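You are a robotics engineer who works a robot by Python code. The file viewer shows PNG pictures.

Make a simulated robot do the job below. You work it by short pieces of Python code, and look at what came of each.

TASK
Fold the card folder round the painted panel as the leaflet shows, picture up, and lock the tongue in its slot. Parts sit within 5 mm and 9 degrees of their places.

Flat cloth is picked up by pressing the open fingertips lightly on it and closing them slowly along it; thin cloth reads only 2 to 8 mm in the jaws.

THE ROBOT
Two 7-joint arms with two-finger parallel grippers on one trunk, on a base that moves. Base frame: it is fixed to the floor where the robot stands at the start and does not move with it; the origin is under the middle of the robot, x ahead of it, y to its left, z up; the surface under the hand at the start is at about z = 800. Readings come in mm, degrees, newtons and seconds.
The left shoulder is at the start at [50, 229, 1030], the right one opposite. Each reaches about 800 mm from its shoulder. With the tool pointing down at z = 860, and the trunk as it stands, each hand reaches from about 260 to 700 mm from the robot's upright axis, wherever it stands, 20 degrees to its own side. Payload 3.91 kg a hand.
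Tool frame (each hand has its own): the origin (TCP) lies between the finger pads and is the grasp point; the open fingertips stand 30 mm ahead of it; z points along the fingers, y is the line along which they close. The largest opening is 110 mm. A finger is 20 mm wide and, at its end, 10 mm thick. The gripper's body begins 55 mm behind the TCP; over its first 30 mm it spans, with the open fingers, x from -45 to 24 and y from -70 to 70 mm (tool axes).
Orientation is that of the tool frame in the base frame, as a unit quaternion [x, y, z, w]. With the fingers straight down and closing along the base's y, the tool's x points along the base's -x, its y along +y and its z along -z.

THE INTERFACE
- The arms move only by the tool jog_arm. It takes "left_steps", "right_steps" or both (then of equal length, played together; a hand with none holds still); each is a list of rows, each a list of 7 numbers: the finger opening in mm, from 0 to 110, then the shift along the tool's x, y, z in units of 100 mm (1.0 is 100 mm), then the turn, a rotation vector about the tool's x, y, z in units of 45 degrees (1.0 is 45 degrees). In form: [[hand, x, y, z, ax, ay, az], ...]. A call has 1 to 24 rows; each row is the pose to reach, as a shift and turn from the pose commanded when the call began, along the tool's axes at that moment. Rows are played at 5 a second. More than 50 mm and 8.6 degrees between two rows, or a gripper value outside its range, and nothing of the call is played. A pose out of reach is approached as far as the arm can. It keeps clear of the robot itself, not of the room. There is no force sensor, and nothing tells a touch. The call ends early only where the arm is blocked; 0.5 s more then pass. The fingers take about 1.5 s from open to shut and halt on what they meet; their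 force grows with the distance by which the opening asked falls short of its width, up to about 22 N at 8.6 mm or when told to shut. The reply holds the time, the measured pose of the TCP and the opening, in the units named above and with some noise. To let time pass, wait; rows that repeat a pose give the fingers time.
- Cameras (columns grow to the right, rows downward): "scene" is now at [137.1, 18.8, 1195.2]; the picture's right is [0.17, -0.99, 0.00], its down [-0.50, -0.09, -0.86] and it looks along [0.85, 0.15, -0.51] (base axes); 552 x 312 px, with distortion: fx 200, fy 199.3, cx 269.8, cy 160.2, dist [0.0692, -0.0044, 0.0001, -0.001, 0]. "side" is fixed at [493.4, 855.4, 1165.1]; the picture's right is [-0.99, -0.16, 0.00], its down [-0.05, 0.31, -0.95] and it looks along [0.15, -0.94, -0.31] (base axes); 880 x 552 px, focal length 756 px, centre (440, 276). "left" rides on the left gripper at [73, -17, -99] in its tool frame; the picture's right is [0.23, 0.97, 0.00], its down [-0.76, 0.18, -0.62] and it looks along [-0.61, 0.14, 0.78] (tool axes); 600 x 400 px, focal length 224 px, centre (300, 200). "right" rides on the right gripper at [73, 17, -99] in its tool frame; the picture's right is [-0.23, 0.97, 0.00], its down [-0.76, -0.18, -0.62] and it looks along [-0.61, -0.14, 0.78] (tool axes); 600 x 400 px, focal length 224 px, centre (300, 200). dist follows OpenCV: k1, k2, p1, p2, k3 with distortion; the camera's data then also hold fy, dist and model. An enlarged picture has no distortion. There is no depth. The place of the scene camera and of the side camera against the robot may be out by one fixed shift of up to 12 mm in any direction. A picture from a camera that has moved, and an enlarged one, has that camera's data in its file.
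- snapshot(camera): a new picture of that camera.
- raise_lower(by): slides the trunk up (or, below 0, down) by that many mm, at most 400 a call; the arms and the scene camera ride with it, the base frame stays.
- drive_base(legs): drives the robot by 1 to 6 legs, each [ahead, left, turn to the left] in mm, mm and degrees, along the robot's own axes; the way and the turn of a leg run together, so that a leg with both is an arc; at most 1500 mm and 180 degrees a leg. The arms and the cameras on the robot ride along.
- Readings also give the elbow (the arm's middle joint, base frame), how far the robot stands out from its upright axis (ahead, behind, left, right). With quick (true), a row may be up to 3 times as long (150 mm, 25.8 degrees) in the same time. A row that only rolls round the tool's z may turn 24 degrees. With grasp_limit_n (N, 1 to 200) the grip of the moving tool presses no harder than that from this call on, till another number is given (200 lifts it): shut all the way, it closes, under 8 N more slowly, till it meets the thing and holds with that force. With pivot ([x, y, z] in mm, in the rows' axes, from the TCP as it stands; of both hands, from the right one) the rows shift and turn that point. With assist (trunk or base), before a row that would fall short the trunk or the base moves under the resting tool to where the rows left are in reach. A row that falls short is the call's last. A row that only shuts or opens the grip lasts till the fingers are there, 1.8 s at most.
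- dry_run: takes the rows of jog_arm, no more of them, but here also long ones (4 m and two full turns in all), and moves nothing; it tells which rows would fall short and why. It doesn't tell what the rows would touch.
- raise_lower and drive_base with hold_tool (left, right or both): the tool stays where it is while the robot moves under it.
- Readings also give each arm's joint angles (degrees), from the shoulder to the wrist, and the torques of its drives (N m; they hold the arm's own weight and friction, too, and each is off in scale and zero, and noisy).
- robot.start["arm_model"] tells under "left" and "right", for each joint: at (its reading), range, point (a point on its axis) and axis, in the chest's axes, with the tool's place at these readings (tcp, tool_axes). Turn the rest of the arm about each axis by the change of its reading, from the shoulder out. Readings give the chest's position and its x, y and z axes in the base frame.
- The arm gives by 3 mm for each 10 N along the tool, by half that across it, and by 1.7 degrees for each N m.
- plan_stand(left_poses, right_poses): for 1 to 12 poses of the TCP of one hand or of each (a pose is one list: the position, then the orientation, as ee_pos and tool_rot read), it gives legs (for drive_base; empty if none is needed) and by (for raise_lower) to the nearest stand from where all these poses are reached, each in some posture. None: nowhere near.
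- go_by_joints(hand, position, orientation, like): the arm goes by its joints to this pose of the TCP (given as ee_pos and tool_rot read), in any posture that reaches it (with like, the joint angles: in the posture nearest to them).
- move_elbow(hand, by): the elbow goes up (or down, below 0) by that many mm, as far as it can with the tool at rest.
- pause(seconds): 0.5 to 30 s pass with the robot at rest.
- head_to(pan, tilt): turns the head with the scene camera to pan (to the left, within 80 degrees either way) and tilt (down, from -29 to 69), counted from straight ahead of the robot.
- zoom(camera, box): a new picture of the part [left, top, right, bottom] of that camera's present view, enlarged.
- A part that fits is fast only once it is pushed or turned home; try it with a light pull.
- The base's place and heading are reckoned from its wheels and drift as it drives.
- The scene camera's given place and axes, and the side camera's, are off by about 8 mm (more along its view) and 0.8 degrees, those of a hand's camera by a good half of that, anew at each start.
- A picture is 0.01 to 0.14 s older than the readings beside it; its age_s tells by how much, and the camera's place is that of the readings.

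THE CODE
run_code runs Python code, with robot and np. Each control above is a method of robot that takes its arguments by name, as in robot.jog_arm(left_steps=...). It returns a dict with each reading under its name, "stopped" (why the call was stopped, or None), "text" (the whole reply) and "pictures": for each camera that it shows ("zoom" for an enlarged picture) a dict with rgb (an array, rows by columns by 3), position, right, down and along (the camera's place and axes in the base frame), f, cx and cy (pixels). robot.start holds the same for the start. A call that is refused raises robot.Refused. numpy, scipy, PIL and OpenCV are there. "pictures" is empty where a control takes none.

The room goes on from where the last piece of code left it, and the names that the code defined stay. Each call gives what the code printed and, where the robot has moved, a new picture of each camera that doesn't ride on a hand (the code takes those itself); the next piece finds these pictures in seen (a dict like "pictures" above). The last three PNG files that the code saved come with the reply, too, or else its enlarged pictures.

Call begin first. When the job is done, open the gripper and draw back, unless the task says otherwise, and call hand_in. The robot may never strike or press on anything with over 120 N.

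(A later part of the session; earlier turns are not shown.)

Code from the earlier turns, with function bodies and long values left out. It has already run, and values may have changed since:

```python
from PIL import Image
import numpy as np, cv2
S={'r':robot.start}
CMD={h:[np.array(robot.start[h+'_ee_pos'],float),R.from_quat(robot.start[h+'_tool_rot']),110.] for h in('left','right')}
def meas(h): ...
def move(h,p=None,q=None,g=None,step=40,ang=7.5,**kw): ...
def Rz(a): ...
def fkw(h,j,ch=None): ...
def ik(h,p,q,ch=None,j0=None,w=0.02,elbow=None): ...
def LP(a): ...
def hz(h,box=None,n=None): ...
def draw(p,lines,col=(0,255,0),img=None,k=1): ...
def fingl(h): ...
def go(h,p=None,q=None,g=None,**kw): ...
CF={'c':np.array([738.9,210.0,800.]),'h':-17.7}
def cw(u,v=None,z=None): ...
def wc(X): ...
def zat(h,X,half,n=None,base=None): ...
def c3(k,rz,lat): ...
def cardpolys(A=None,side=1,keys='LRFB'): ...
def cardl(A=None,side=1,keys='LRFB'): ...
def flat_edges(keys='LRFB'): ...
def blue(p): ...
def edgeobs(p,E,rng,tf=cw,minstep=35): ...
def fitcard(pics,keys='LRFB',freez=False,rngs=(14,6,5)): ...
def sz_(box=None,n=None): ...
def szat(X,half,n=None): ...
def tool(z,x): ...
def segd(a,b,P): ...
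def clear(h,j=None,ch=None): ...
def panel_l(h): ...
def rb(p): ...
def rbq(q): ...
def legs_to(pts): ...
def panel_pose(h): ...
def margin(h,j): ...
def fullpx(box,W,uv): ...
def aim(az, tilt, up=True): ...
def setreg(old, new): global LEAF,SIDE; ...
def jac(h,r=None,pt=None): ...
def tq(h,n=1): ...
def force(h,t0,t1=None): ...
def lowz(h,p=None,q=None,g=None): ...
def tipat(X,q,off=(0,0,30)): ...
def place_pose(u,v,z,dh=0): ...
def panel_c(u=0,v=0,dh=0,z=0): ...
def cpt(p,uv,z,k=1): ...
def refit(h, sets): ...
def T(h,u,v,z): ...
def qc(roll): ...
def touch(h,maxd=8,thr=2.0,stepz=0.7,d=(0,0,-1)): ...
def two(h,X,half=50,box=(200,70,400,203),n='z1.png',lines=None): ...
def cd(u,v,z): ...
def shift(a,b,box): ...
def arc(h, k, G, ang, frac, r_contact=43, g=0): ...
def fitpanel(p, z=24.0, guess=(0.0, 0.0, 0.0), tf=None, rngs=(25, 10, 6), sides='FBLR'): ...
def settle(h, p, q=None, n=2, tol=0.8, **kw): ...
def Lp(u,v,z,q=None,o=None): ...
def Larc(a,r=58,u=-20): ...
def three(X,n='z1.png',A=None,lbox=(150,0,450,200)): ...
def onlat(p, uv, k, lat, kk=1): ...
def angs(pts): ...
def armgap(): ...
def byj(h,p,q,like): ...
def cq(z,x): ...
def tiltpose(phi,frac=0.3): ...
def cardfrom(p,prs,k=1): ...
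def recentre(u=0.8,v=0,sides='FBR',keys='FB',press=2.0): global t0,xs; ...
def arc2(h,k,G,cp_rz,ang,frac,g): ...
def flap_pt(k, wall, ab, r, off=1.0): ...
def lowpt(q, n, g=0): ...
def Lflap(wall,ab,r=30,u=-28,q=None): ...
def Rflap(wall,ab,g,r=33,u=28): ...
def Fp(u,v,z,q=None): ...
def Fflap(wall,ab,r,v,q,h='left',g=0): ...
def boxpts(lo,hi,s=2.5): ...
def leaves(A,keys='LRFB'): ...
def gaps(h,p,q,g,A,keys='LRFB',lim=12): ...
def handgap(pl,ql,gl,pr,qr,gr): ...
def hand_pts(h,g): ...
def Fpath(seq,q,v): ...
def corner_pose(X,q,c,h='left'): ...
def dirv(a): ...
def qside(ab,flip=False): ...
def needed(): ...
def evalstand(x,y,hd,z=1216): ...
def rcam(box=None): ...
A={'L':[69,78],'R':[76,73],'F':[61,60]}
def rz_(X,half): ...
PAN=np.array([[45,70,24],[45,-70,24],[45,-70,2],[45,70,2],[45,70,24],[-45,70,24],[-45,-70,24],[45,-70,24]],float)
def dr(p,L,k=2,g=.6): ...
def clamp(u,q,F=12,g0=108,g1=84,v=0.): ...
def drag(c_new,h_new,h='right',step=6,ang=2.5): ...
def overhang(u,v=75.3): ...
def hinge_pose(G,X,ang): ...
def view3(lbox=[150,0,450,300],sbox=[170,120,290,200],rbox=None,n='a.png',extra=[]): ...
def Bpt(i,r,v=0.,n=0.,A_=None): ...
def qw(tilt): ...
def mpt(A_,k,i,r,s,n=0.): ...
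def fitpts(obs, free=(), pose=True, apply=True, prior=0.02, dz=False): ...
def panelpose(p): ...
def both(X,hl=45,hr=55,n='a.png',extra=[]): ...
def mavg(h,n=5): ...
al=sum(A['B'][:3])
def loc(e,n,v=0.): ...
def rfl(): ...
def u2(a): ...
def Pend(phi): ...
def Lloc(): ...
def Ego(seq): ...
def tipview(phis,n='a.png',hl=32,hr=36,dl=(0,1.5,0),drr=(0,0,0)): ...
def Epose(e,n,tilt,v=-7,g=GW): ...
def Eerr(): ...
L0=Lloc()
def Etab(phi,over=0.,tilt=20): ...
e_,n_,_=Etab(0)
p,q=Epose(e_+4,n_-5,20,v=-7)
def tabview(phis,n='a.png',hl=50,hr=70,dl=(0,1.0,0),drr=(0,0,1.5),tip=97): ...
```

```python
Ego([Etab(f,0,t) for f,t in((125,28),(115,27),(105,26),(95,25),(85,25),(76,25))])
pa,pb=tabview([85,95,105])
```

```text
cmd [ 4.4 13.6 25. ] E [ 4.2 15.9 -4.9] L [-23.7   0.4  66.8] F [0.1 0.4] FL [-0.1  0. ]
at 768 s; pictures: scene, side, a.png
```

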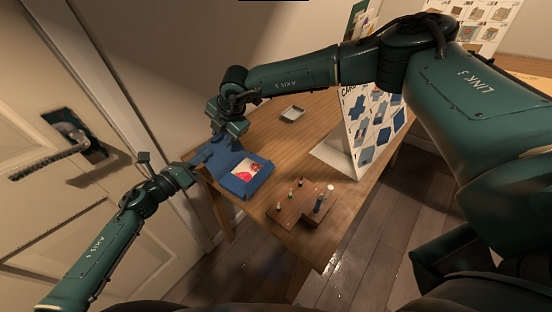

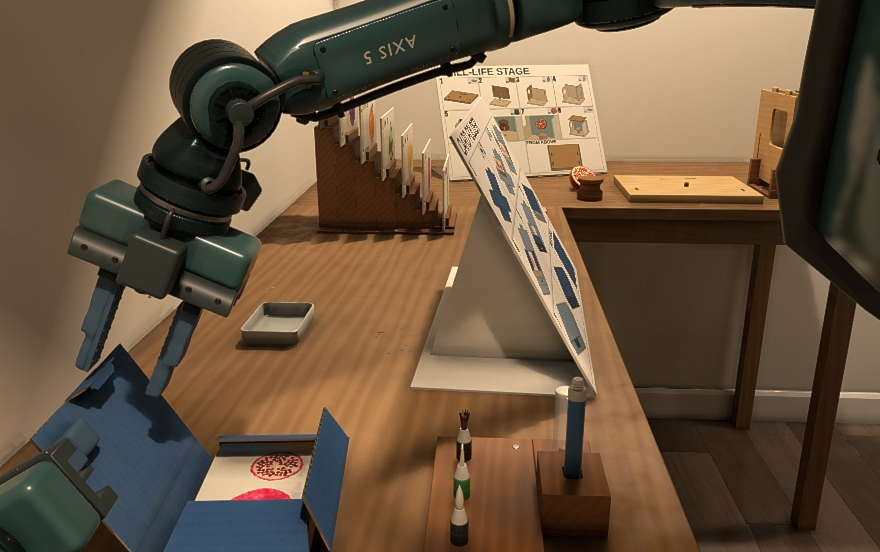

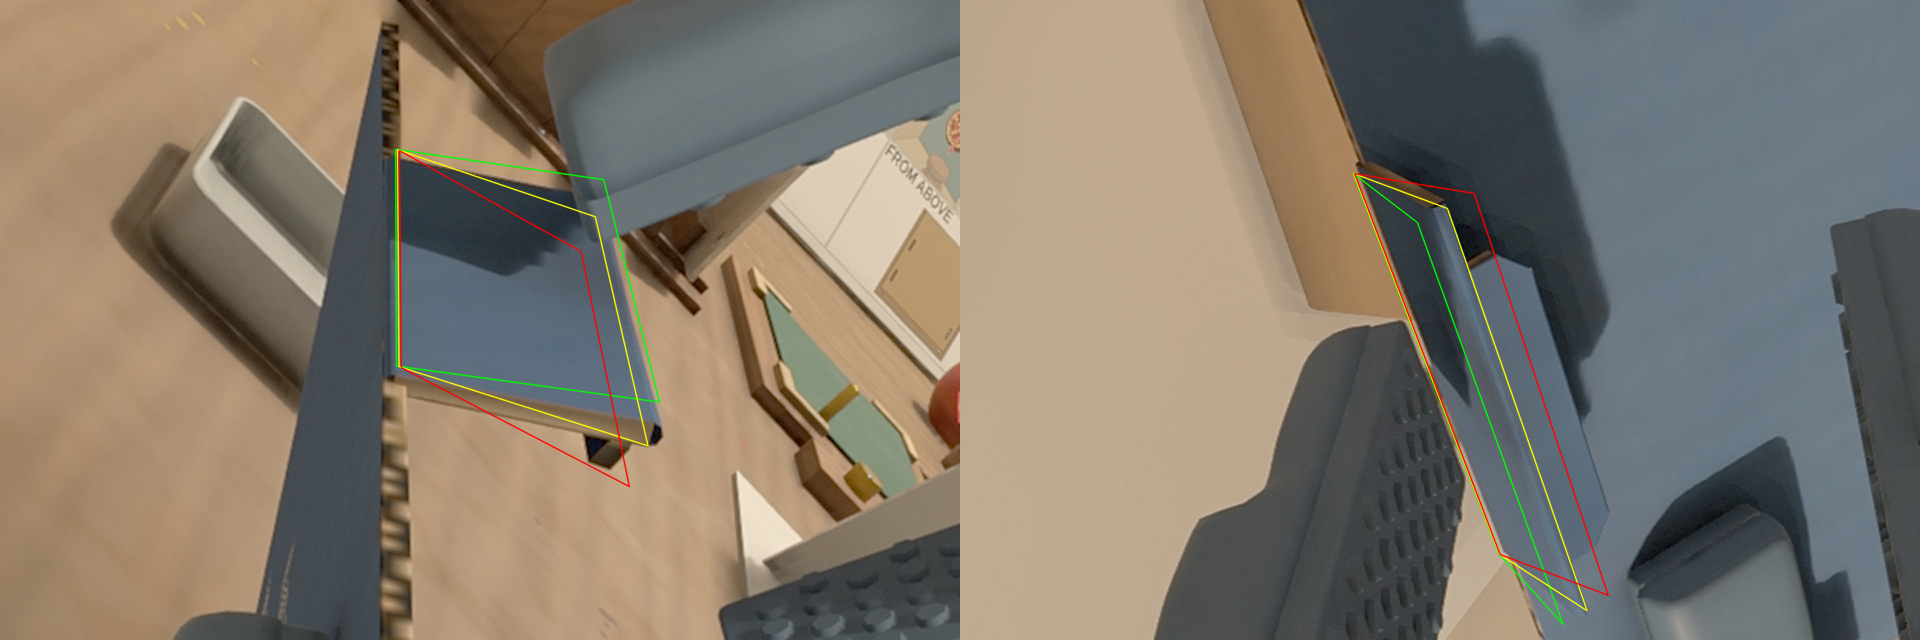

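```python
Ego([Etab(f,2.0,t) for f,t in((86,26),(96,27),(106,28),(116,29),(124,30),(131,32),(136,34),(139.5,35))])
pa,pb=tabview([130,140,150],n='b.png')
Ego([Etab(f,0,t) for f,t in((135,34),(125,32),(115,30),(105,28),(95,26),(85,25))])
pa,pb=tabview([85,95,105])
```

```text
cmd [-11.5   8.5  35. ] E [-11.8  10.2  -5.2] L [-23.8   0.3  67. ] F [2.6 3.9] FL [-1.2 -1.3]
cmd [ 2.2 14.2 25. ] E [ 1.2 16.3 -6.2] L [-23.8   0.5  66.5] F [1.  1.4] FL [-0.1  0. ]
at 773 s; pictures: scene, side, b.png, a.png
```

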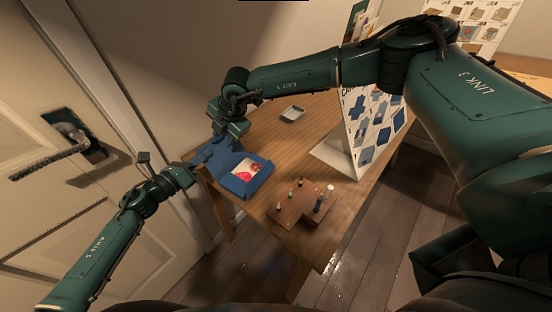

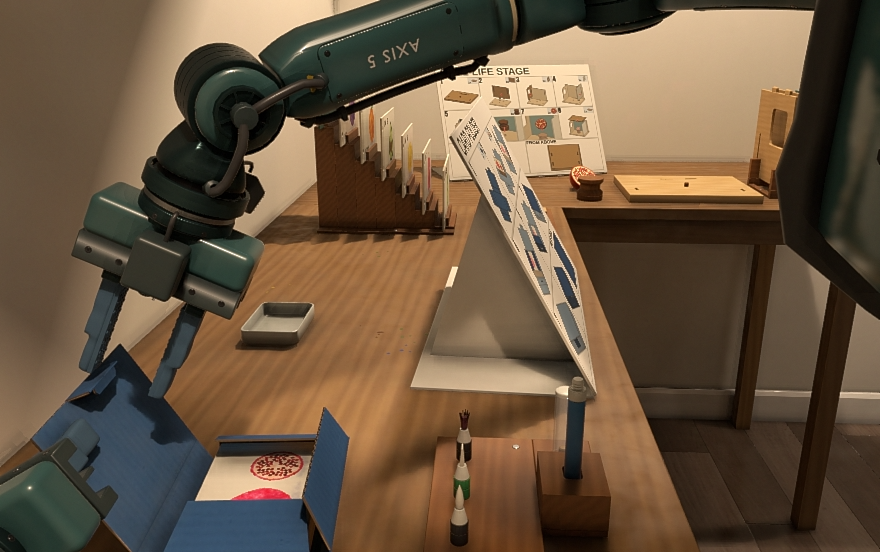

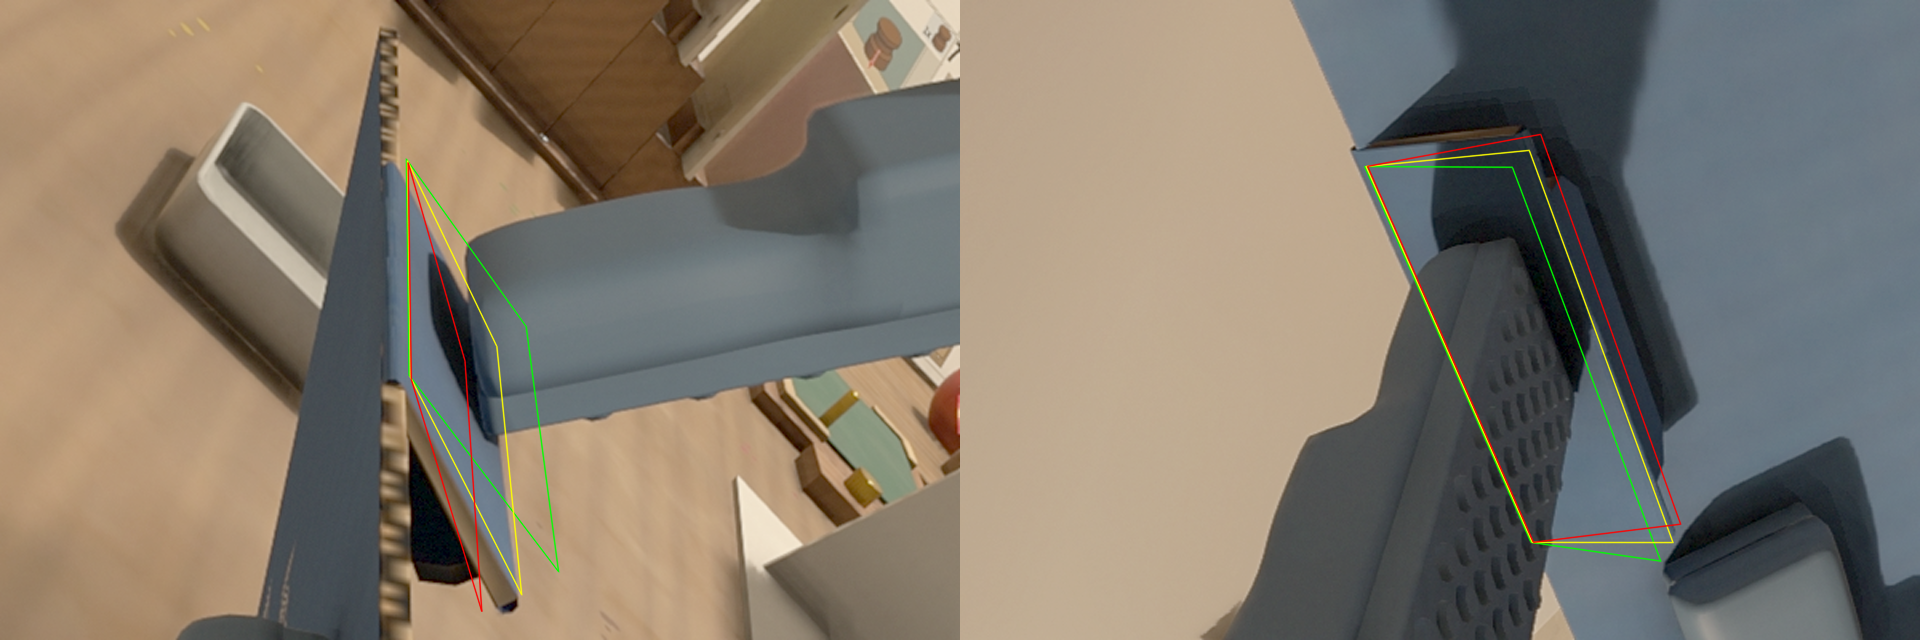

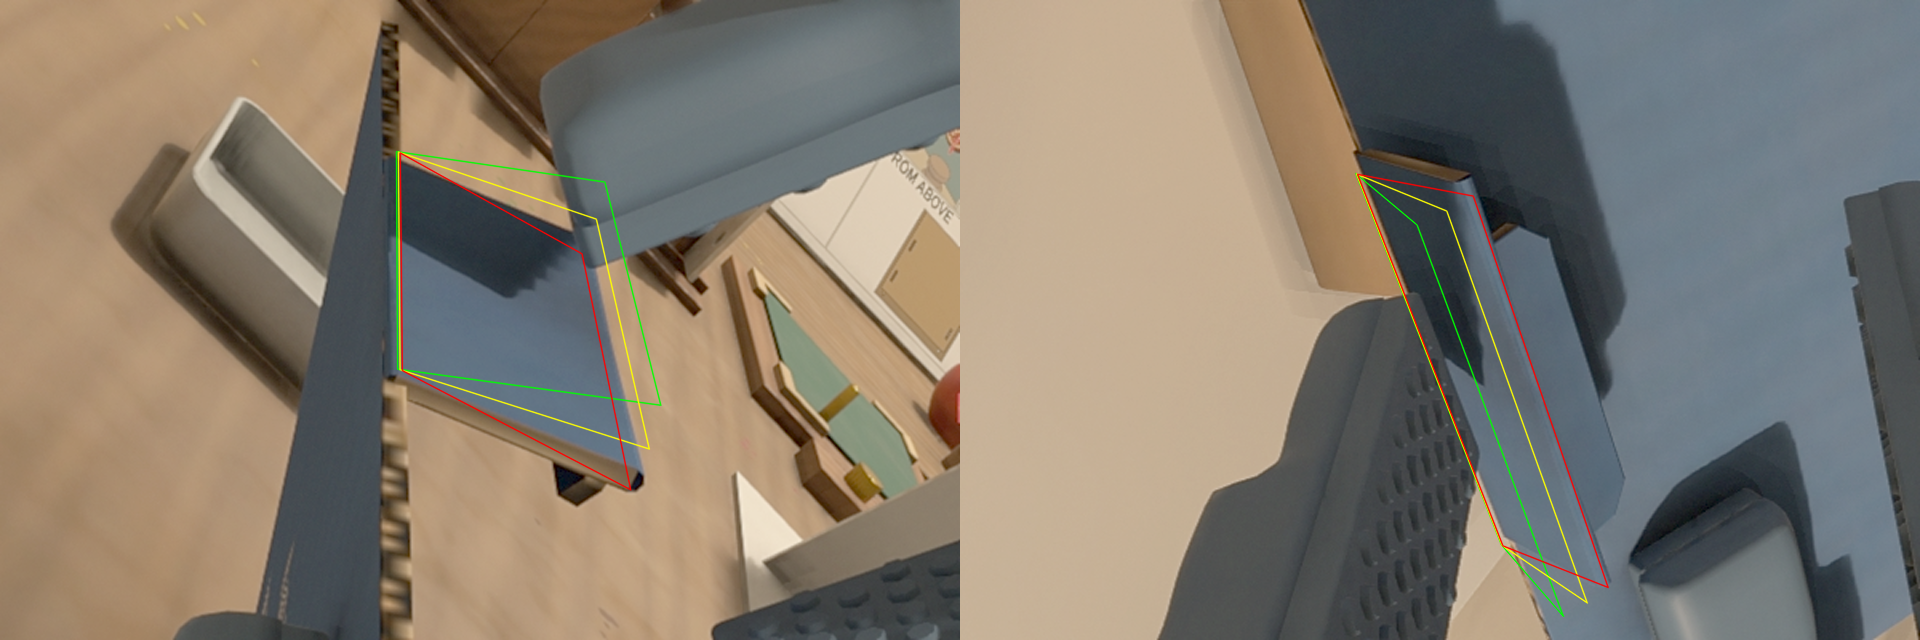

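```python
A['B'][2]=100
go('right',CMD['right'][0]+[0,0,35],step=12,verbose=False)
go('right',tipat(T('right',15,45,150),qw(0)),qw(0),g=104)
pr2=rcam([150,0,450,200]); 
Image.fromarray(dr(pr2,cardl(A),2.5)).save('b.png'); panelpose(pr2)
```

```text
right at [716.  420.2 982.5] err [ 0.66 -0.53  2.8 ] 0.4 deg w 103.4
   elbow [475.7, 256.6, 1240.5] j [100.6, 24.0, -109.6, 85.6, -78.5, 75.9, 117.4]
panel du 1.0 dv -5.0 dh -0.5 (match 0.99)
at 776 s; pictures: scene, side, b.png
```

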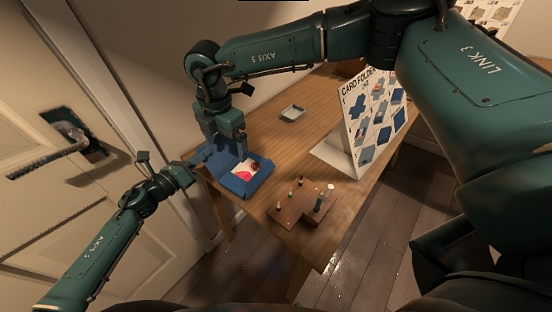

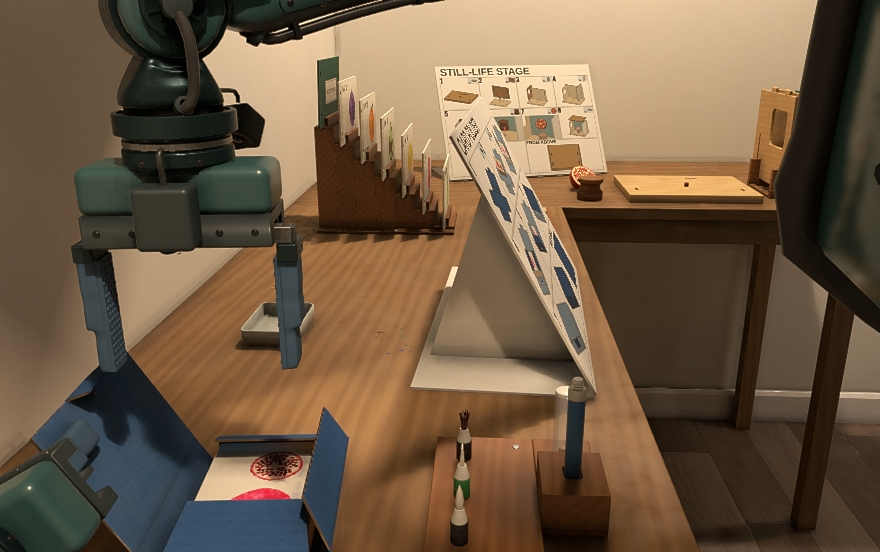

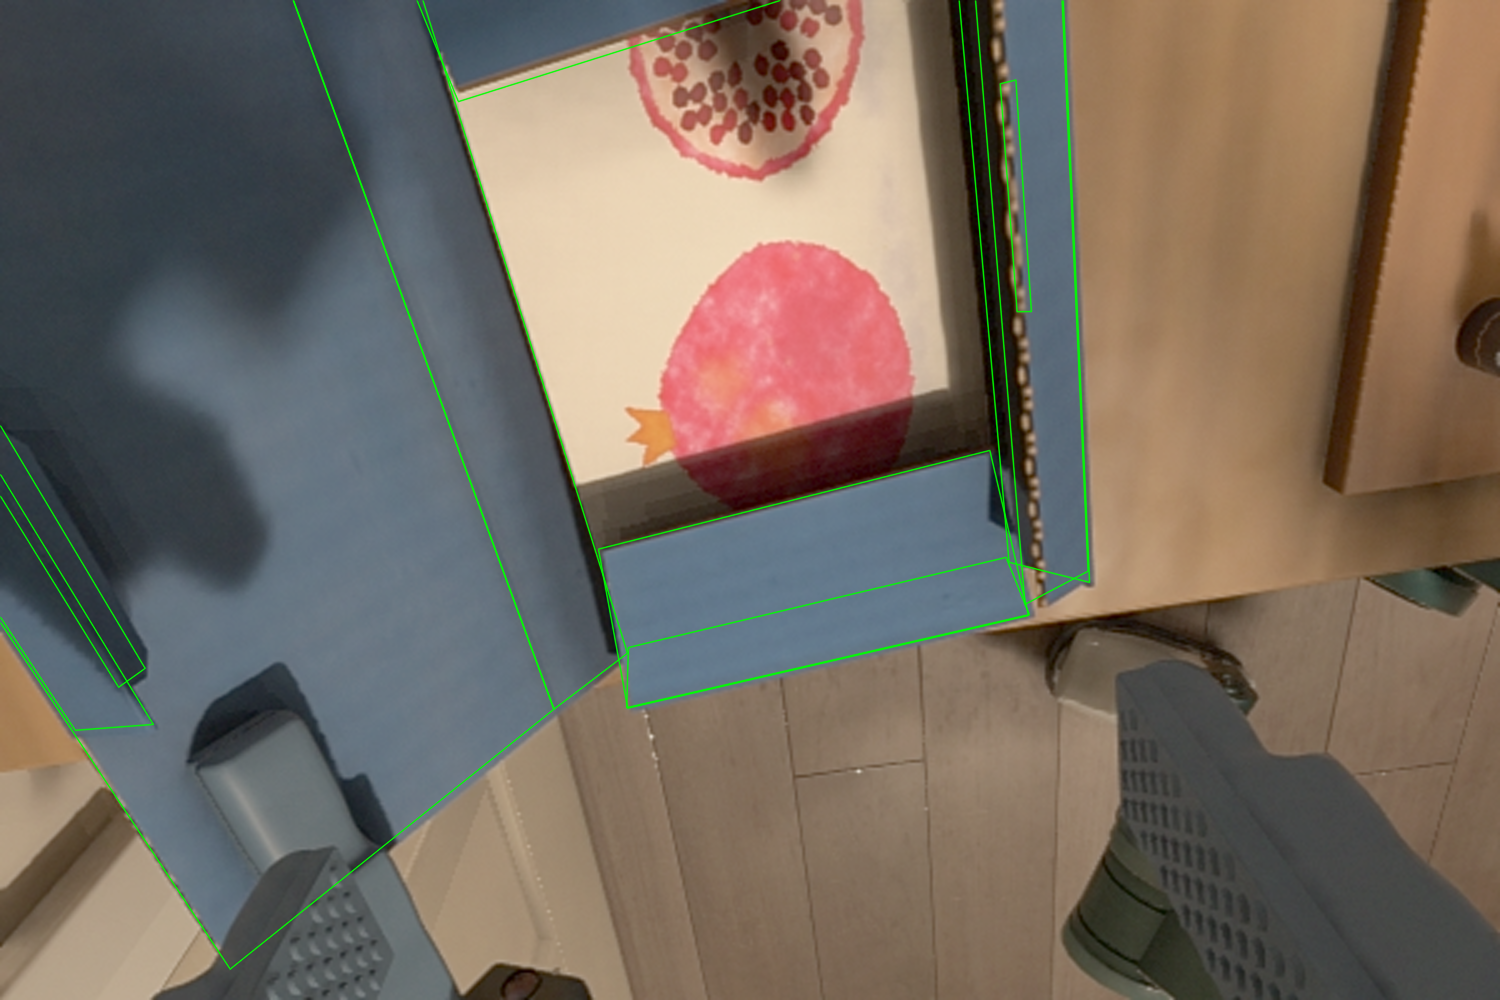

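```python
go('right',tipat(T('right',0,-5,100),qw(0)),g=0,step=25,verbose=False)
settle('right',tipat(T('right',0,-5,30),qw(0)),step=20)
tl0=tq('left',3)
t0=touch('right',maxd=12,thr=3.0,stepz=0.8)
m0=meas('right')[0]
for dv in(2,2,1.5):
    move('right',CMD['right'][0]+cd(-0.2,dv,0),verbose=False)
    print(Rz(-CF['h']).apply(meas('right')[0]-m0).round(1),Rz(-CF['h']).apply(force('right',t0)).round(1),Rz(-CF['h']).apply(force('left',tl0)).round(1))
move('right',CMD['right'][0]+cd(0,-1,6),verbose=False)
go('right',tipat(T('right',5,0,110),qw(0)),step=25,verbose=False)
go('right',tipat(T('right',15,45,150),qw(0)),qw(0),g=104,verbose=False)
pr2=rcam([150,0,450,200]); 
Image.fromarray(dr(pr2,cardl(A),2.5)).save('b.png'); panelpose(pr2)
```

```text
right settled [-0.15 -0.3  -0.1 ]
  cmd z 28.6 meas z 30.4 F [0.17 0.3  0.01]
  cmd z 27.8 meas z 28.8 F [-0.34 -0.09  1.09]
  cmd z 27.0 meas z 28.9 F [-0.46  0.07  0.44]
  cmd z 26.2 meas z 27.8 F [-0.1  -0.6   0.88]
  cmd z 25.4 meas z 27.9 F [-0.18  0.15  0.95]
  cmd z 24.6 meas z 25.5 F [-0.35  0.23  0.74]
  cmd z 23.8 meas z 24.3 F [-0.41  0.18  0.81]
  cmd z 23.0 meas z 24.4 F [ 0.08 -0.09  0.55]
  cmd z 22.2 meas z 25.0 F [-1.48 -0.11  4.33]
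[-0.6  2.8  0.2] [ 1.  -1.2  3. ] [-0.3  0.5  0.1]
[-1.7  5.3 -1.4] [ 0.3 -0.8  3.3] [ 0.1 -0.9 -0.5]
[-1.3  6.1 -0.9] [ 0.5 -1.7  3.4] [ 0.1 -0.6 -0.6]
panel du 0.0 dv 0.2 dh -0.5 (match 0.99)
at 794 s; pictures: scene, side, b.png
```

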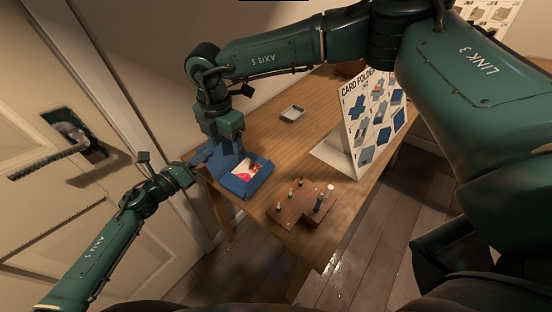

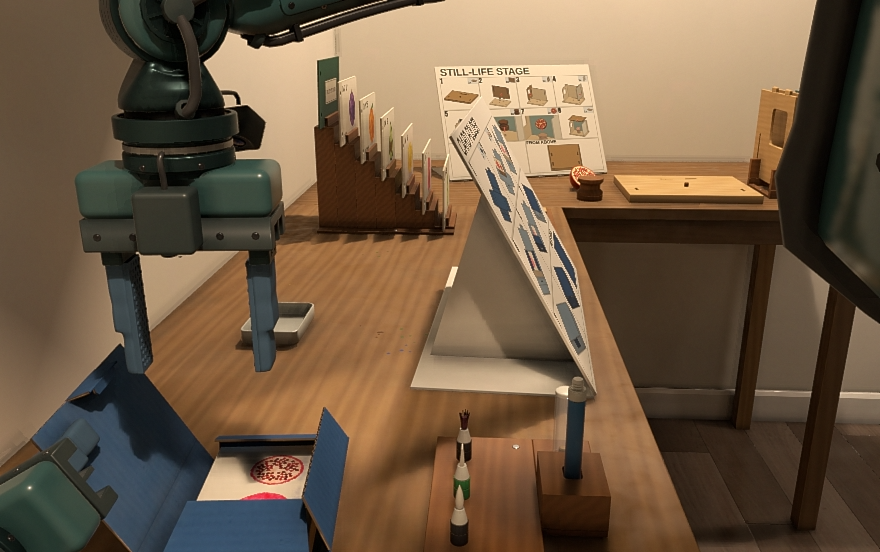

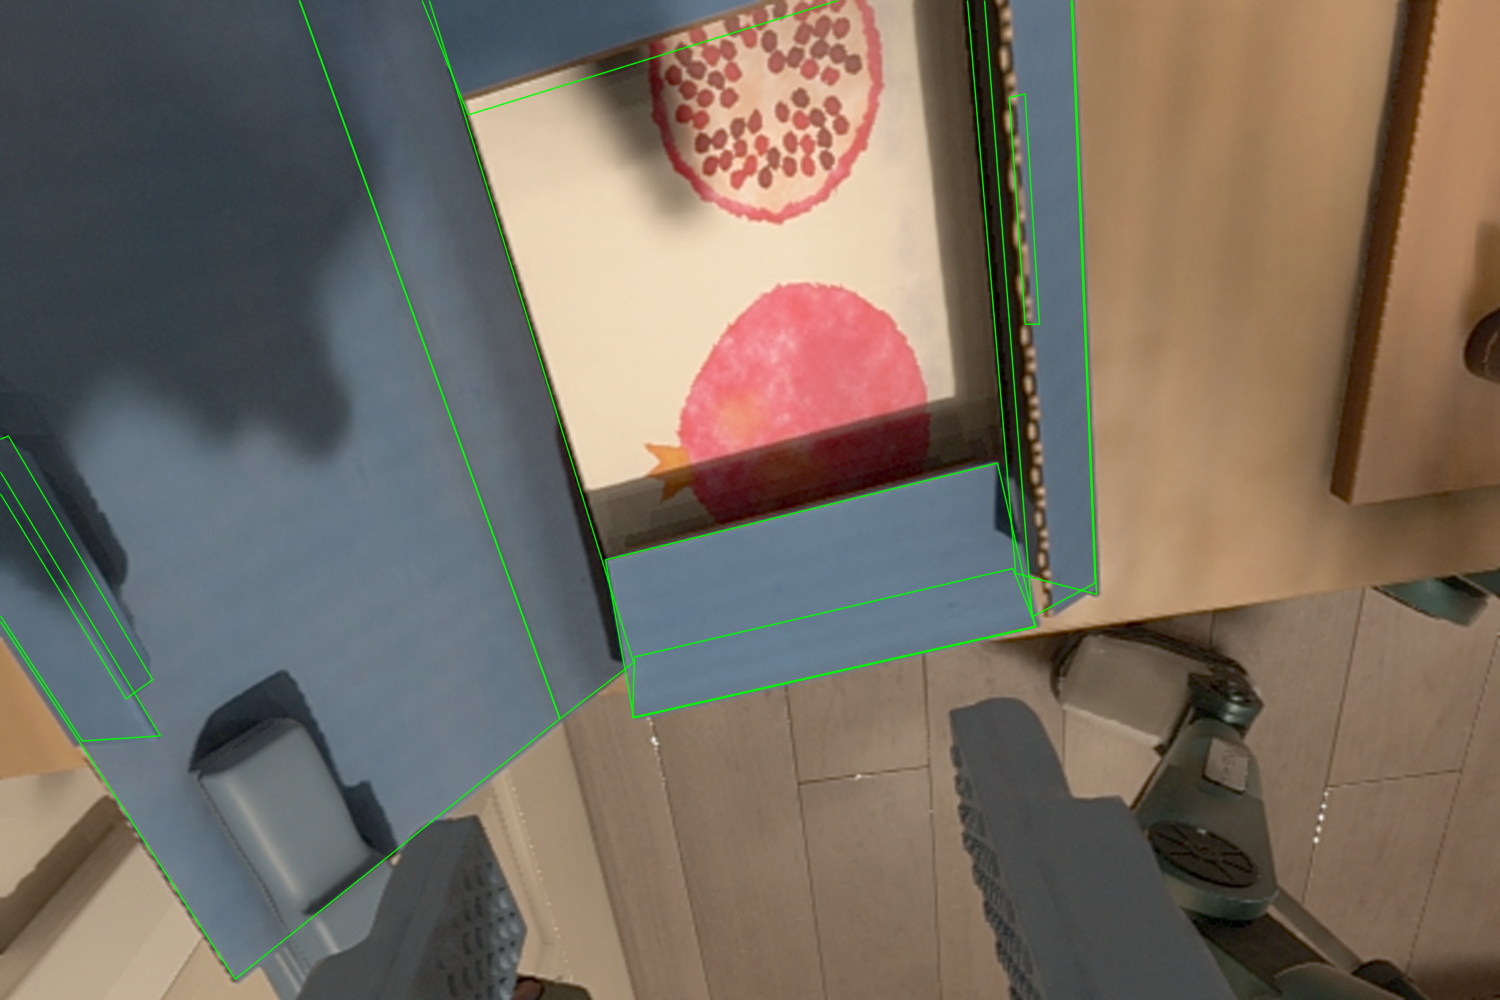

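```python
tl0=tq('left',3)
go('left',CMD['left'][0]+cd(0,-16,0),step=4); CF['c']=CF['c']+cd(0,-16,0)
print(force('left',tl0))
move('left',g=8,verbose=False); move('left',g=20,verbose=False)
go('left',CMD['left'][0]+cd(0,70,0),step=15)
def best_ik(h,p,q,seeds):
    out=[]
    for j0 in seeds:
        j,er,pts=ik(h,p,q,j0=j0,w=0.01); out.append((round(er,1),j.round().tolist()))
    return out
jl=np.array(S['r']['left_joint angles'])
for roll in(-8,172):
    print(roll,best_ik('left',cw(-30,80,96),qside(roll),[jl+[0,0,0,0,0,0,d] for d in(-90,60,200)]+[[60,20,-90,90,-130,30,-120],[60,20,-90,90,60,-30,60]]))
pr2=rcam([150,0,450,200]); Image.fromarray(dr(pr2,cardl(A),2.5)).save('b.png'); panelpose(pr2)
```

```text
left at [804.3 444.4 897.7] err [-1.78  1.76  0.72] 0.3 deg w 1.4
   elbow [576.1, 858.3, 944.1] j [31.6, 8.4, -40.9, 63.6, -54.1, 28.2, -70.7]
[-0.99  2.09  0.08]
left at [791.9 511.8 898.2] err [-0.96  0.42  1.22] 0.1 deg w 19.6
   elbow [564.3, 925.5, 935.5] j [24.4, 19.6, -39.8, 77.8, -53.3, 27.7, -67.0]
-8 [(np.float64(0.0), [25.0, 17.0, -62.0, 89.0, -1.0, 3.0, -51.0]), (np.float64(0.0), [20.0, 14.0, -54.0, 89.0, -65.0, 7.0, 7.0]), (np.float64(0.0), [30.0, 19.0, -69.0, 89.0, -117.0, -7.0, 70.0]), (np.float64(188.3), [91.0, 11.0, -115.0, 95.0, -162.0, 21.0, -170.0]), (np.float64(0.0), [68.0, 16.0, -121.0, 89.0, -72.0, -44.0, 63.0])]
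172 [(np.float64(0.0), [16.0, 10.0, -48.0, 89.0, -80.0, 12.0, -163.0]), (np.float64(0.0), [31.0, 19.0, -71.0, 89.0, -113.0, -7.0, -113.0]), (np.float64(0.0), [23.0, 16.0, -60.0, 89.0, -32.0, 4.0, 158.0]), (np.float64(0.0), [29.0, 19.0, -68.0, 89.0, -122.0, -6.0, -105.0]), (np.float64(0.0), [31.0, 19.0, -71.0, 89.0, 68.0, 8.0, 66.0])]
panel du 0.5 dv 0.0 dh -0.5 (match 0.99)
at 799 s; pictures: scene, side, b.png
```

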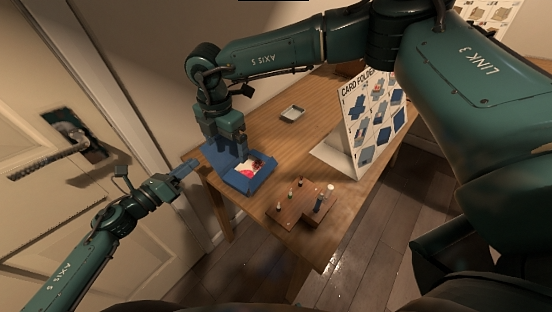

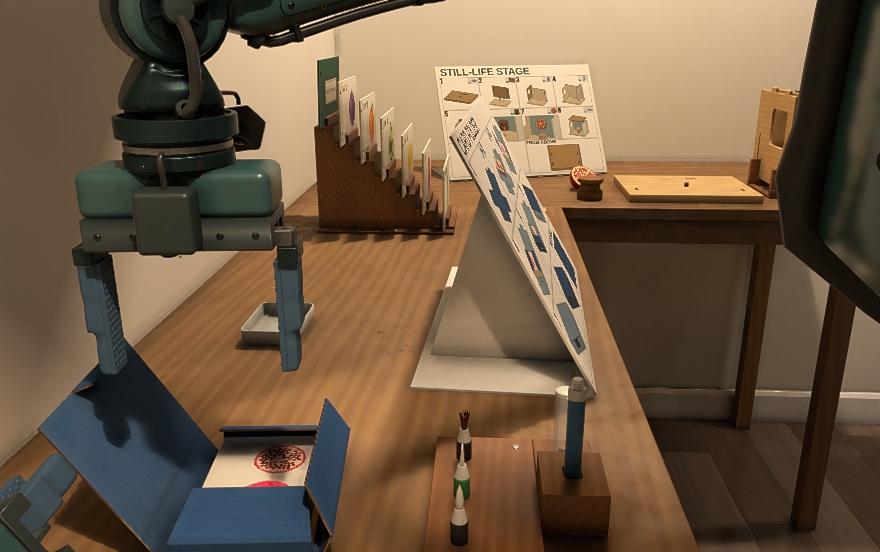

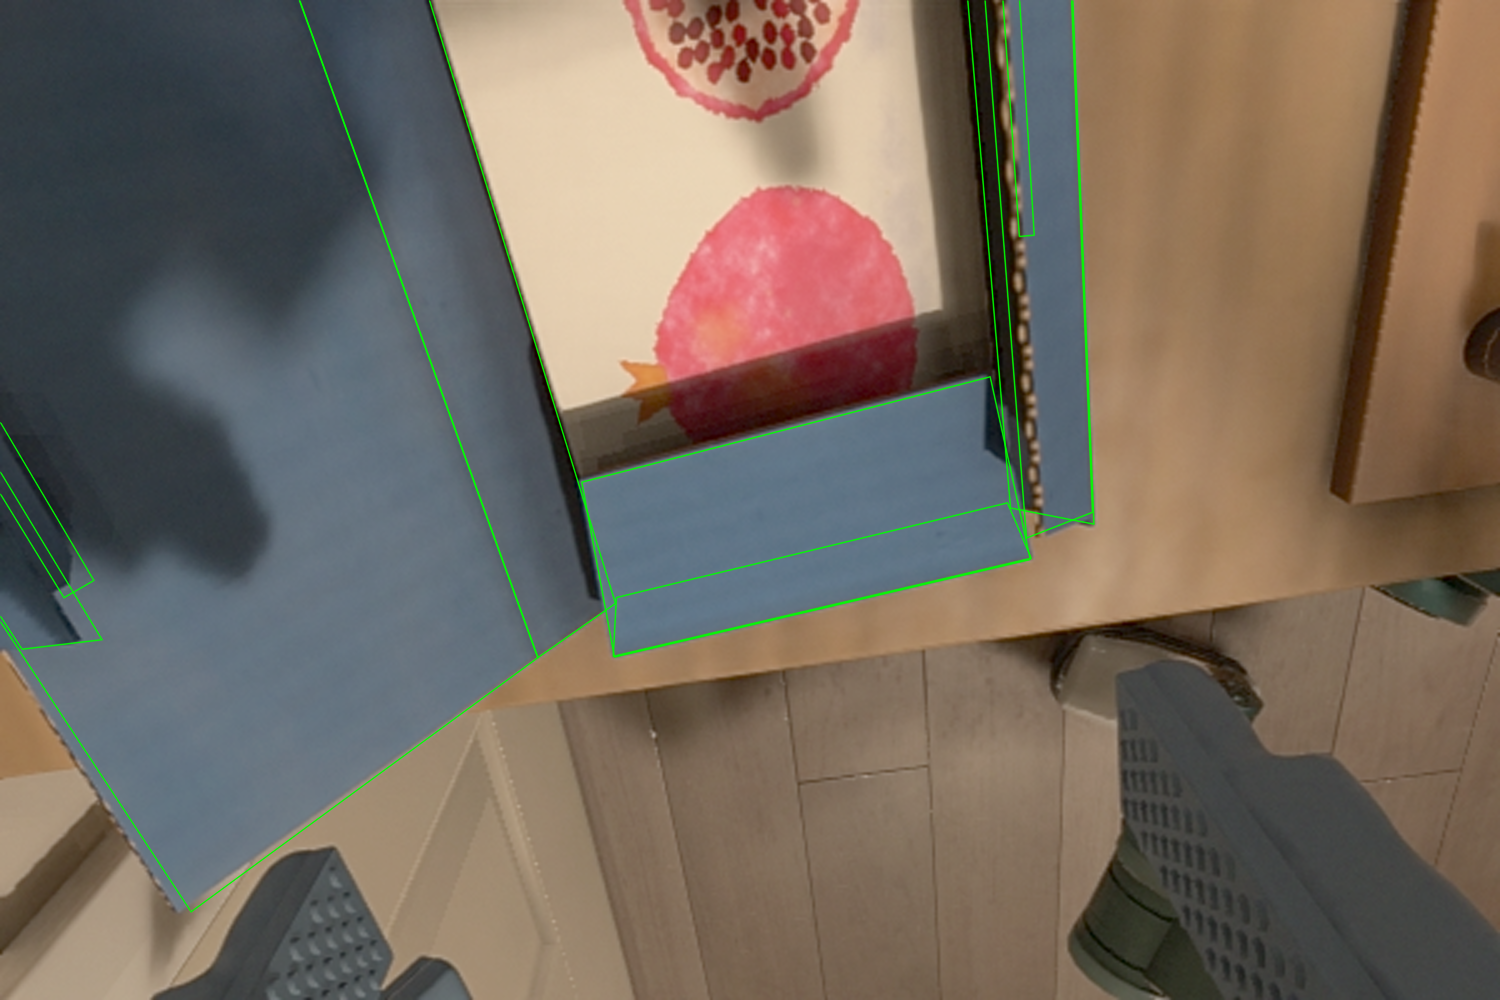

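```python
def qhold(yaw,pitch=3,roll=8):
    y_,p_=np.radians([yaw,pitch]); z=np.array([np.sin(y_)*np.cos(p_),-np.cos(y_)*np.cos(p_),-np.sin(p_)])
    q=cq(z,[-1,0,0])
    for s_ in(1,-1):
        q2=q*Rz(s_*roll)
        if q2.apply([1,0,0])[2]>0: return q2
def lowcorner(q,g):
    sy=-np.sign(q.apply([0,1,0])[2]); return np.array([-8,sy*(g/2+9.3),28.])
def Fhold(wall,ab,r,v,q,g=110):
    d,z=flap_pt('F',wall,ab,r); return cw(-d,v,z)-q.apply(lowcorner(q,g))
A['B']=[57,1.5,100,97]
for yaw in(20,25,30):
    q=qhold(yaw); print('yaw',yaw)
    for wall,ab in((61,121),(91,180)):
        p=Fhold(wall,ab,22,57,q); print('   ',best_ik('left',p,q,[jl+[0,0,0,0,-70,0,-40],jl+[0,0,0,0,-30,0,-90]]))
    Aa={'F':[91,89],'L':[90,90],'R':[90,90]}
    for lid in(50,70,78,81,83):
        Aa['B']=[90,lid,76,97]; print('   lid',180-90-lid,gaps('left',p,q,110,Aa,'FBL',3))
    print('   ',handgap(p,q,110,T('right',25,0,57),qc(-180),84),handgap(Fhold(61,121,22,57,q),q,110,T('right',25,0,57),qc(-180),84))
```

```text
yaw 20
    [(np.float64(0.0), [-8.0, -12.0, -34.0, 98.0, -159.0, 14.0, -119.0]), (np.float64(0.0), [38.0, 15.0, -89.0, 98.0, -51.0, -46.0, -170.0])]
    [(np.float64(0.0), [-4.0, -9.0, -33.0, 94.0, -152.0, 12.0, -121.0]), (np.float64(0.0), [33.0, 16.0, -81.0, 95.0, -55.0, -37.0, -170.0])]
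   lid 40 {'f+:F0': (0.5, 'r29', 's-77', 't-0'), 'f+:F1': (-1.0, 'r24', 's-56', 't0'), 'f+:L0': (1.4, 'r26', 's51', 't-2'), 'f+:L1': (0.7, 'r19', 's26', 't-2')}
   lid 20 {'f+:F0': (0.5, 'r29', 's-77', 't-0'), 'f+:F1': (-1.0, 'r24', 's-56', 't0'), 'f+:L0': (1.4, 'r26', 's51', 't-2'), 'f+:L1': (0.7, 'r19', 's26', 't-2')}
   lid 12 {'f+:F0': (0.5, 'r29', 's-77', 't-0'), 'f+:F1': (-1.0, 'r24', 's-56', 't0'), 'f+:L0': (1.4, 'r26', 's51', 't-2'), 'f+:L1': (0.7, 'r19', 's26', 't-2')}
   lid 9 {'f+:F0': (0.5, 'r29', 's-77', 't-0'), 'f+:F1': (-1.0, 'r24', 's-56', 't0'), 'f+:L0': (1.4, 'r26', 's51', 't-2'), 'f+:L1': (0.7, 'r19', 's26', 't-2')}
   lid 7 {'f+:F0': (0.5, 'r29', 's-77', 't-0'), 'f+:F1': (-1.0, 'r24', 's-56', 't0'), 'f+:B1': (0.6, 'r105', 's75', 't2'), 'f+:L0': (1.4, 'r26', 's51', 't-2'), 'f+:L1': (0.7, 'r19', 's26', 't-2')}
    (np.float64(9.7), 'f-', 'body') (np.float64(32.7), 'f-', 'body')
yaw 25
    [(np.float64(0.0), [-13.0, -19.0, -31.0, 98.0, -161.0, 11.0, -125.0]), (np.float64(0.0), [39.0, 12.0, -91.0, 98.0, -50.0, -54.0, -170.0])]
    [(np.float64(0.0), [-8.0, -16.0, -30.0, 94.0, -156.0, 10.0, -125.0]), (np.float64(0.0), [34.0, 14.0, -84.0, 94.0, -55.0, -46.0, -170.0])]
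   lid 40 {'f+:F0': (-0.3, 'r26', 's-76', 't0'), 'f+:F1': (-1.0, 'r25', 's-56', 't0'), 'f+:L0': (0.1, 'r26', 's50', 't-1'), 'f+:L1': (0.7, 'r19', 's26', 't-2')}
   lid 20 {'f+:F0': (-0.3, 'r26', 's-76', 't0'), 'f+:F1': (-1.0, 'r25', 's-56', 't0'), 'f+:L0': (0.1, 'r26', 's50', 't-1'), 'f+:L1': (0.7, 'r19', 's26', 't-2')}
   lid 12 {'f+:F0': (-0.3, 'r26', 's-76', 't0'), 'f+:F1': (-1.0, 'r25', 's-56', 't0'), 'f+:L0': (0.1, 'r26', 's50', 't-1'), 'f+:L1': (0.7, 'r19', 's26', 't-2')}
   lid 9 {'f+:F0': (-0.3, 'r26', 's-76', 't0'), 'f+:F1': (-1.0, 'r25', 's-56', 't0'), 'f+:L0': (0.1, 'r26', 's50', 't-1'), 'f+:L1': (0.7, 'r19', 's26', 't-2')}
   lid 7 {'f+:F0': (-0.3, 'r26', 's-76', 't0'), 'f+:F1': (-1.0, 'r25', 's-56', 't0'), 'f+:B1': (0.9, 'r105', 's69', 't2'), 'f+:L0': (0.1, 'r26', 's50', 't-1'), 'f+:L1': (0.7, 'r19', 's26', 't-2')}
    (np.float64(9.8), 'f-', 'body') (np.float64(34.2), 'f-', 'body')
yaw 30
    [(np.float64(10.4), [-15.0, -21.0, -30.0, 96.0, -162.0, 6.0, -127.0]), (np.float64(10.4), [-15.0, -21.0, -30.0, 96.0, -162.0, 6.0, -127.0])]
    [(np.float64(1.0), [-12.0, -21.0, -28.0, 93.0, -162.0, 7.0, -126.0]), (np.float64(1.0), [-12.0, -21.0, -28.0, 93.0, -162.0, 7.0, -126.0])]
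   lid 40 {'f+:F0': (-0.2, 'r29', 's-74', 't-1'), 'f+:F1': (-1.0, 'r25', 's-56', 't0'), 'f+:L0': (-0.6, 'r25', 's49', 't-0'), 'f+:L1': (0.5, 'r-0', 's49', 't-1')}
   lid 20 {'f+:F0': (-0.2, 'r29', 's-74', 't-1'), 'f+:F1': (-1.0, 'r25', 's-56', 't0'), 'f+:L0': (-0.6, 'r25', 's49', 't-0'), 'f+:L1': (0.5, 'r-0', 's49', 't-1')}
   lid 12 {'f+:F0': (-0.2, 'r29', 's-74', 't-1'), 'f+:F1': (-1.0, 'r25', 's-56', 't0'), 'f+:L0': (-0.6, 'r25', 's49', 't-0'), 'f+:L1': (0.5, 'r-0', 's49', 't-1')}
   lid 9 {'f+:F0': (-0.2, 'r29', 's-74', 't-1'), 'f+:F1': (-1.0, 'r25', 's-56', 't0'), 'f+:L0': (-0.6, 'r25', 's49', 't-0'), 'f+:L1': (0.5, 'r-0', 's49', 't-1')}
   lid 7 {'f+:F0': (-0.2, 'r29', 's-74', 't-1'), 'f+:F1': (-1.0, 'r25', 's-56', 't0'), 'f+:B1': (0.9, 'r94', 's46', 't2'), 'f+:L0': (-0.6, 'r25', 's49', 't-0'), 'f+:L1': (0.5, 'r-0', 's49', 't-1')}
    (np.float64(10.4), 'f-', 'body') (np.float64(35.3), 'f-', 'body')
at 799 s; pictures: none, as the robot has not moved
```

```python
qH=qhold(22,6,8)
for wall,ab in((61,121),(91,180)):
    p=Fhold(wall,ab,22,58,qH); print(best_ik('left',p,qH,[[25,15,-65,92,100,30,40],[40,15,-90,92,120,50,10]]))
Aa={'F':[91,89],'L':[90,90],'R':[90,90]}
for lid in(81,82,83):
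    Aa['B']=[90,lid,76,97]; print('   lid',90-lid,gaps('left',p,qH,110,Aa,'FB',3))
ppre=Fhold(61,121,22,58,qH)+cd(-40,90,25)
j1,er,_=ik('left',ppre,qH,j0=[25,20,-65,100,100,30,40],w=0.02); print(j1.round(),er)
def jpath(h,j0,j1,g):
    H=np.vstack(list(hand_pts(h,g).values()))
    for t in np.linspace(0,1,7):
        P,M,pts=fkw(h,j0+(j1-j0)*t); X=H@M.T+P; C=Rz(-CF['h']).apply(X-CF['c'])
        print('  %.2f'%t,'tcp',wc(P).round(),'xmax %.0f zmin %.0f vmin %.0f'%(X[:,0].max(),C[:,2].min(),C[:,1].min()),'elbow',pts[3].round())
pm=cw(-60,200,140); jm,er,_=ik('left',pm,qside(70),w=0.02); print(jm.round(),er)
jpath('left',jm,j1,60)
```

```text
[(np.float64(0.0), [24.0, 11.0, -72.0, 99.0, 134.0, 38.0, -12.0]), (np.float64(0.0), [33.0, 13.0, -81.0, 99.0, 134.0, 45.0, -3.0])]
[(np.float64(0.0), [28.0, 13.0, -74.0, 96.0, 132.0, 36.0, -4.0]), (np.float64(0.0), [33.0, 14.0, -80.0, 96.0, 132.0, 40.0, 1.0])]
   lid 9 {'f+:F0': (1.2, 'r27', 's-77', 't-1'), 'f+:F1': (-0.9, 'r24', 's-57', 't0'), 'f+:B1': (2.9, 'r84', 's75', 't4')}
   lid 8 {'f+:F0': (1.2, 'r27', 's-77', 't-1'), 'f+:F1': (-0.9, 'r24', 's-57', 't0'), 'f+:B1': (1.4, 'r84', 's75', 't2')}
   lid 7 {'f+:F0': (1.2, 'r27', 's-77', 't-1'), 'f+:F1': (-0.9, 'r24', 's-57', 't0'), 'f+:B1': (-0.2, 'r104', 's75', 't1')}
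[ 26.  25. -85. 120. 131.  53.  -8.] 0.014085132022510194
[ 15.  38. -61. 118. -54.  -5. -75.] 0.016664958087825577
  0.00 tcp [-60. 200. 140.] xmax 677 zmin 87 vmin 170 elbow [ 537. 1027.  955.]
  0.17 tcp [-120.  193.  157.] xmax 667 zmin 74 vmin 156 elbow [ 541. 1014.  950.]
  0.33 tcp [-155.  195.  197.] xmax 633 zmin 93 vmin 156 elbow [ 545. 1001.  946.]
  0.50 tcp [-152.  195.  235.] xmax 600 zmin 84 vmin 162 elbow [549. 988. 943.]
  0.67 tcp [-125.  187.  244.] xmax 612 zmin 100 vmin 152 elbow [553. 975. 940.]
  0.83 tcp [-100.  173.  208.] xmax 623 zmin 104 vmin 138 elbow [557. 961. 938.]
  1.00 tcp [-104.  167.  138.] xmax 607 zmin 72 vmin 133 elbow [561. 948. 937.]
at 799 s; pictures: none, as the robot has not moved
```

```python
go('left',pm,qside(70),g=60)
byj('left',ppre,qH,j1)
move('left',g=110,verbose=False)
go('right',T('right',10,0,175),qc(-200),g=102,verbose=False)
go('right',T('right',24,0,120),qc(-180),verbose=False)
settle('right',T('right',24,0,84),step=20)
print(gaps('right',*meas('right'),102,A,lim=20),clear('right'))
t0=tq('right',3)
clamp(24,qc(-180),10,g0=102,g1=82)
A['L']=[90,94]; A['R']=[90,94]
a=view3(lbox=[150,60,500,330],rbox=[120,0,480,270])
```

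```text
left at [611.2 543.1 940. ] err [-3.24  0.53  0.3 ] 0.4 deg w 59.5
   elbow [550.1, 1027.3, 965.3] j [19.1, 39.7, -65.9, 118.4, -63.7, -8.7, -63.1]
[-0.91 -1.15  0.08] [24.0, 24.7, -82.8, 120.4, 131.3, 51.5, -9.4]
right settled [-0.11 -1.17  0.7 ]
{'f+:R1': (11.8, 'r39', 's14', 't-13'), 'f-:L1': (14.0, 'r35', 's-35', 't-15')} {'upper': 144, 'fore': 132, 'wrist': 220, 'body': 208, 'cam': 292, 'camz': 958, 'elbow': array([ 476.,  253., 1179.])}
  cmd z 26.0 meas 28.5 [ 1.1 -0.4  1.5]
  cmd z 23.0 meas 27.7 [-1.2 -0.1  6.3]
  cmd z 21.5 meas 27.6 [-2.7  0.4  8.6]
  cmd z 20.5 meas 27.5 [-4.2 -0.9 10.2]
at 817 s; pictures: scene, side
```

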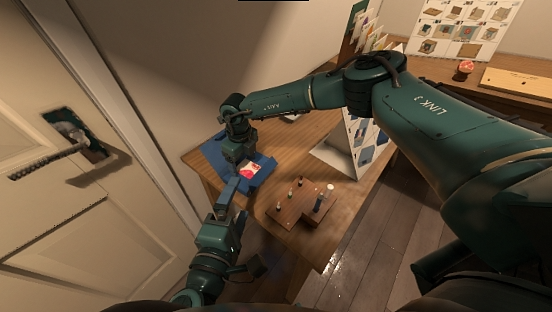

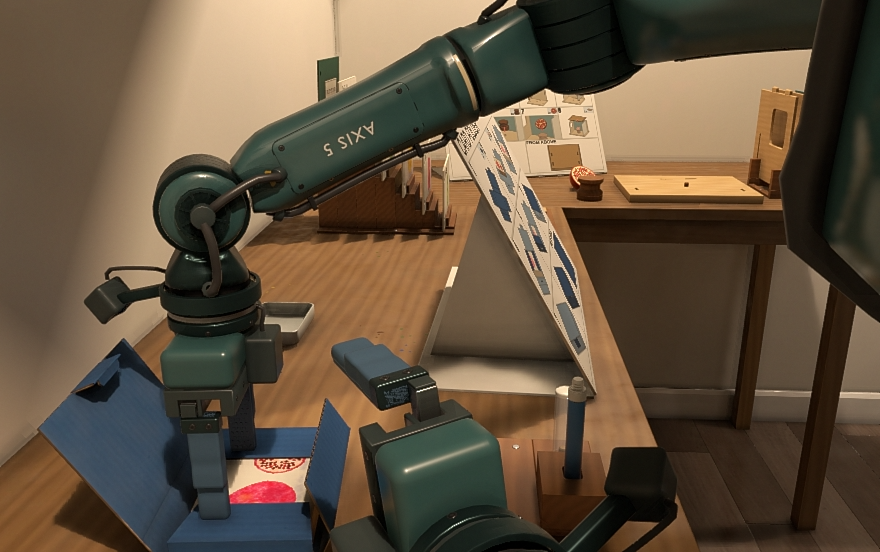

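```python
go('left',Fhold(61,121,22,58,qH)+cd(-14,30,6),step=20,verbose=False)
go('left',Fhold(61,121,22,58,qH)+cd(-8,0,4),step=10)
print(gaps('left',*meas('left'),110,A),handgap(*meas('left'),110,*meas('right'),82))
a=hz('left',[200,60,500,330]); b=rcam([130,10,470,237])
Image.fromarray(dr(a,cardl(A)+fingl('left'),2)).save('a.png'); Image.fromarray(dr(b,cardl(A)+[cw(PAN)],2)).save('b.png'); panelpose(b)
```

```text
left at [625.7 420.4 917.2] err [-0.13  0.99  0.68] 0.2 deg w 109.9
   elbow [567.4, 876.8, 934.1] j [30.0, 12.3, -79.2, 100.1, 134.3, 43.8, -6.0]
{'f+:F1': (6.6, 'r22', 's-58', 't-8')} (np.float64(32.8), 'f-', 'body')
panel du -0.5 dv -0.8 dh -0.5 (match 0.96)
at 821 s; pictures: scene, side, a.png, b.png
```

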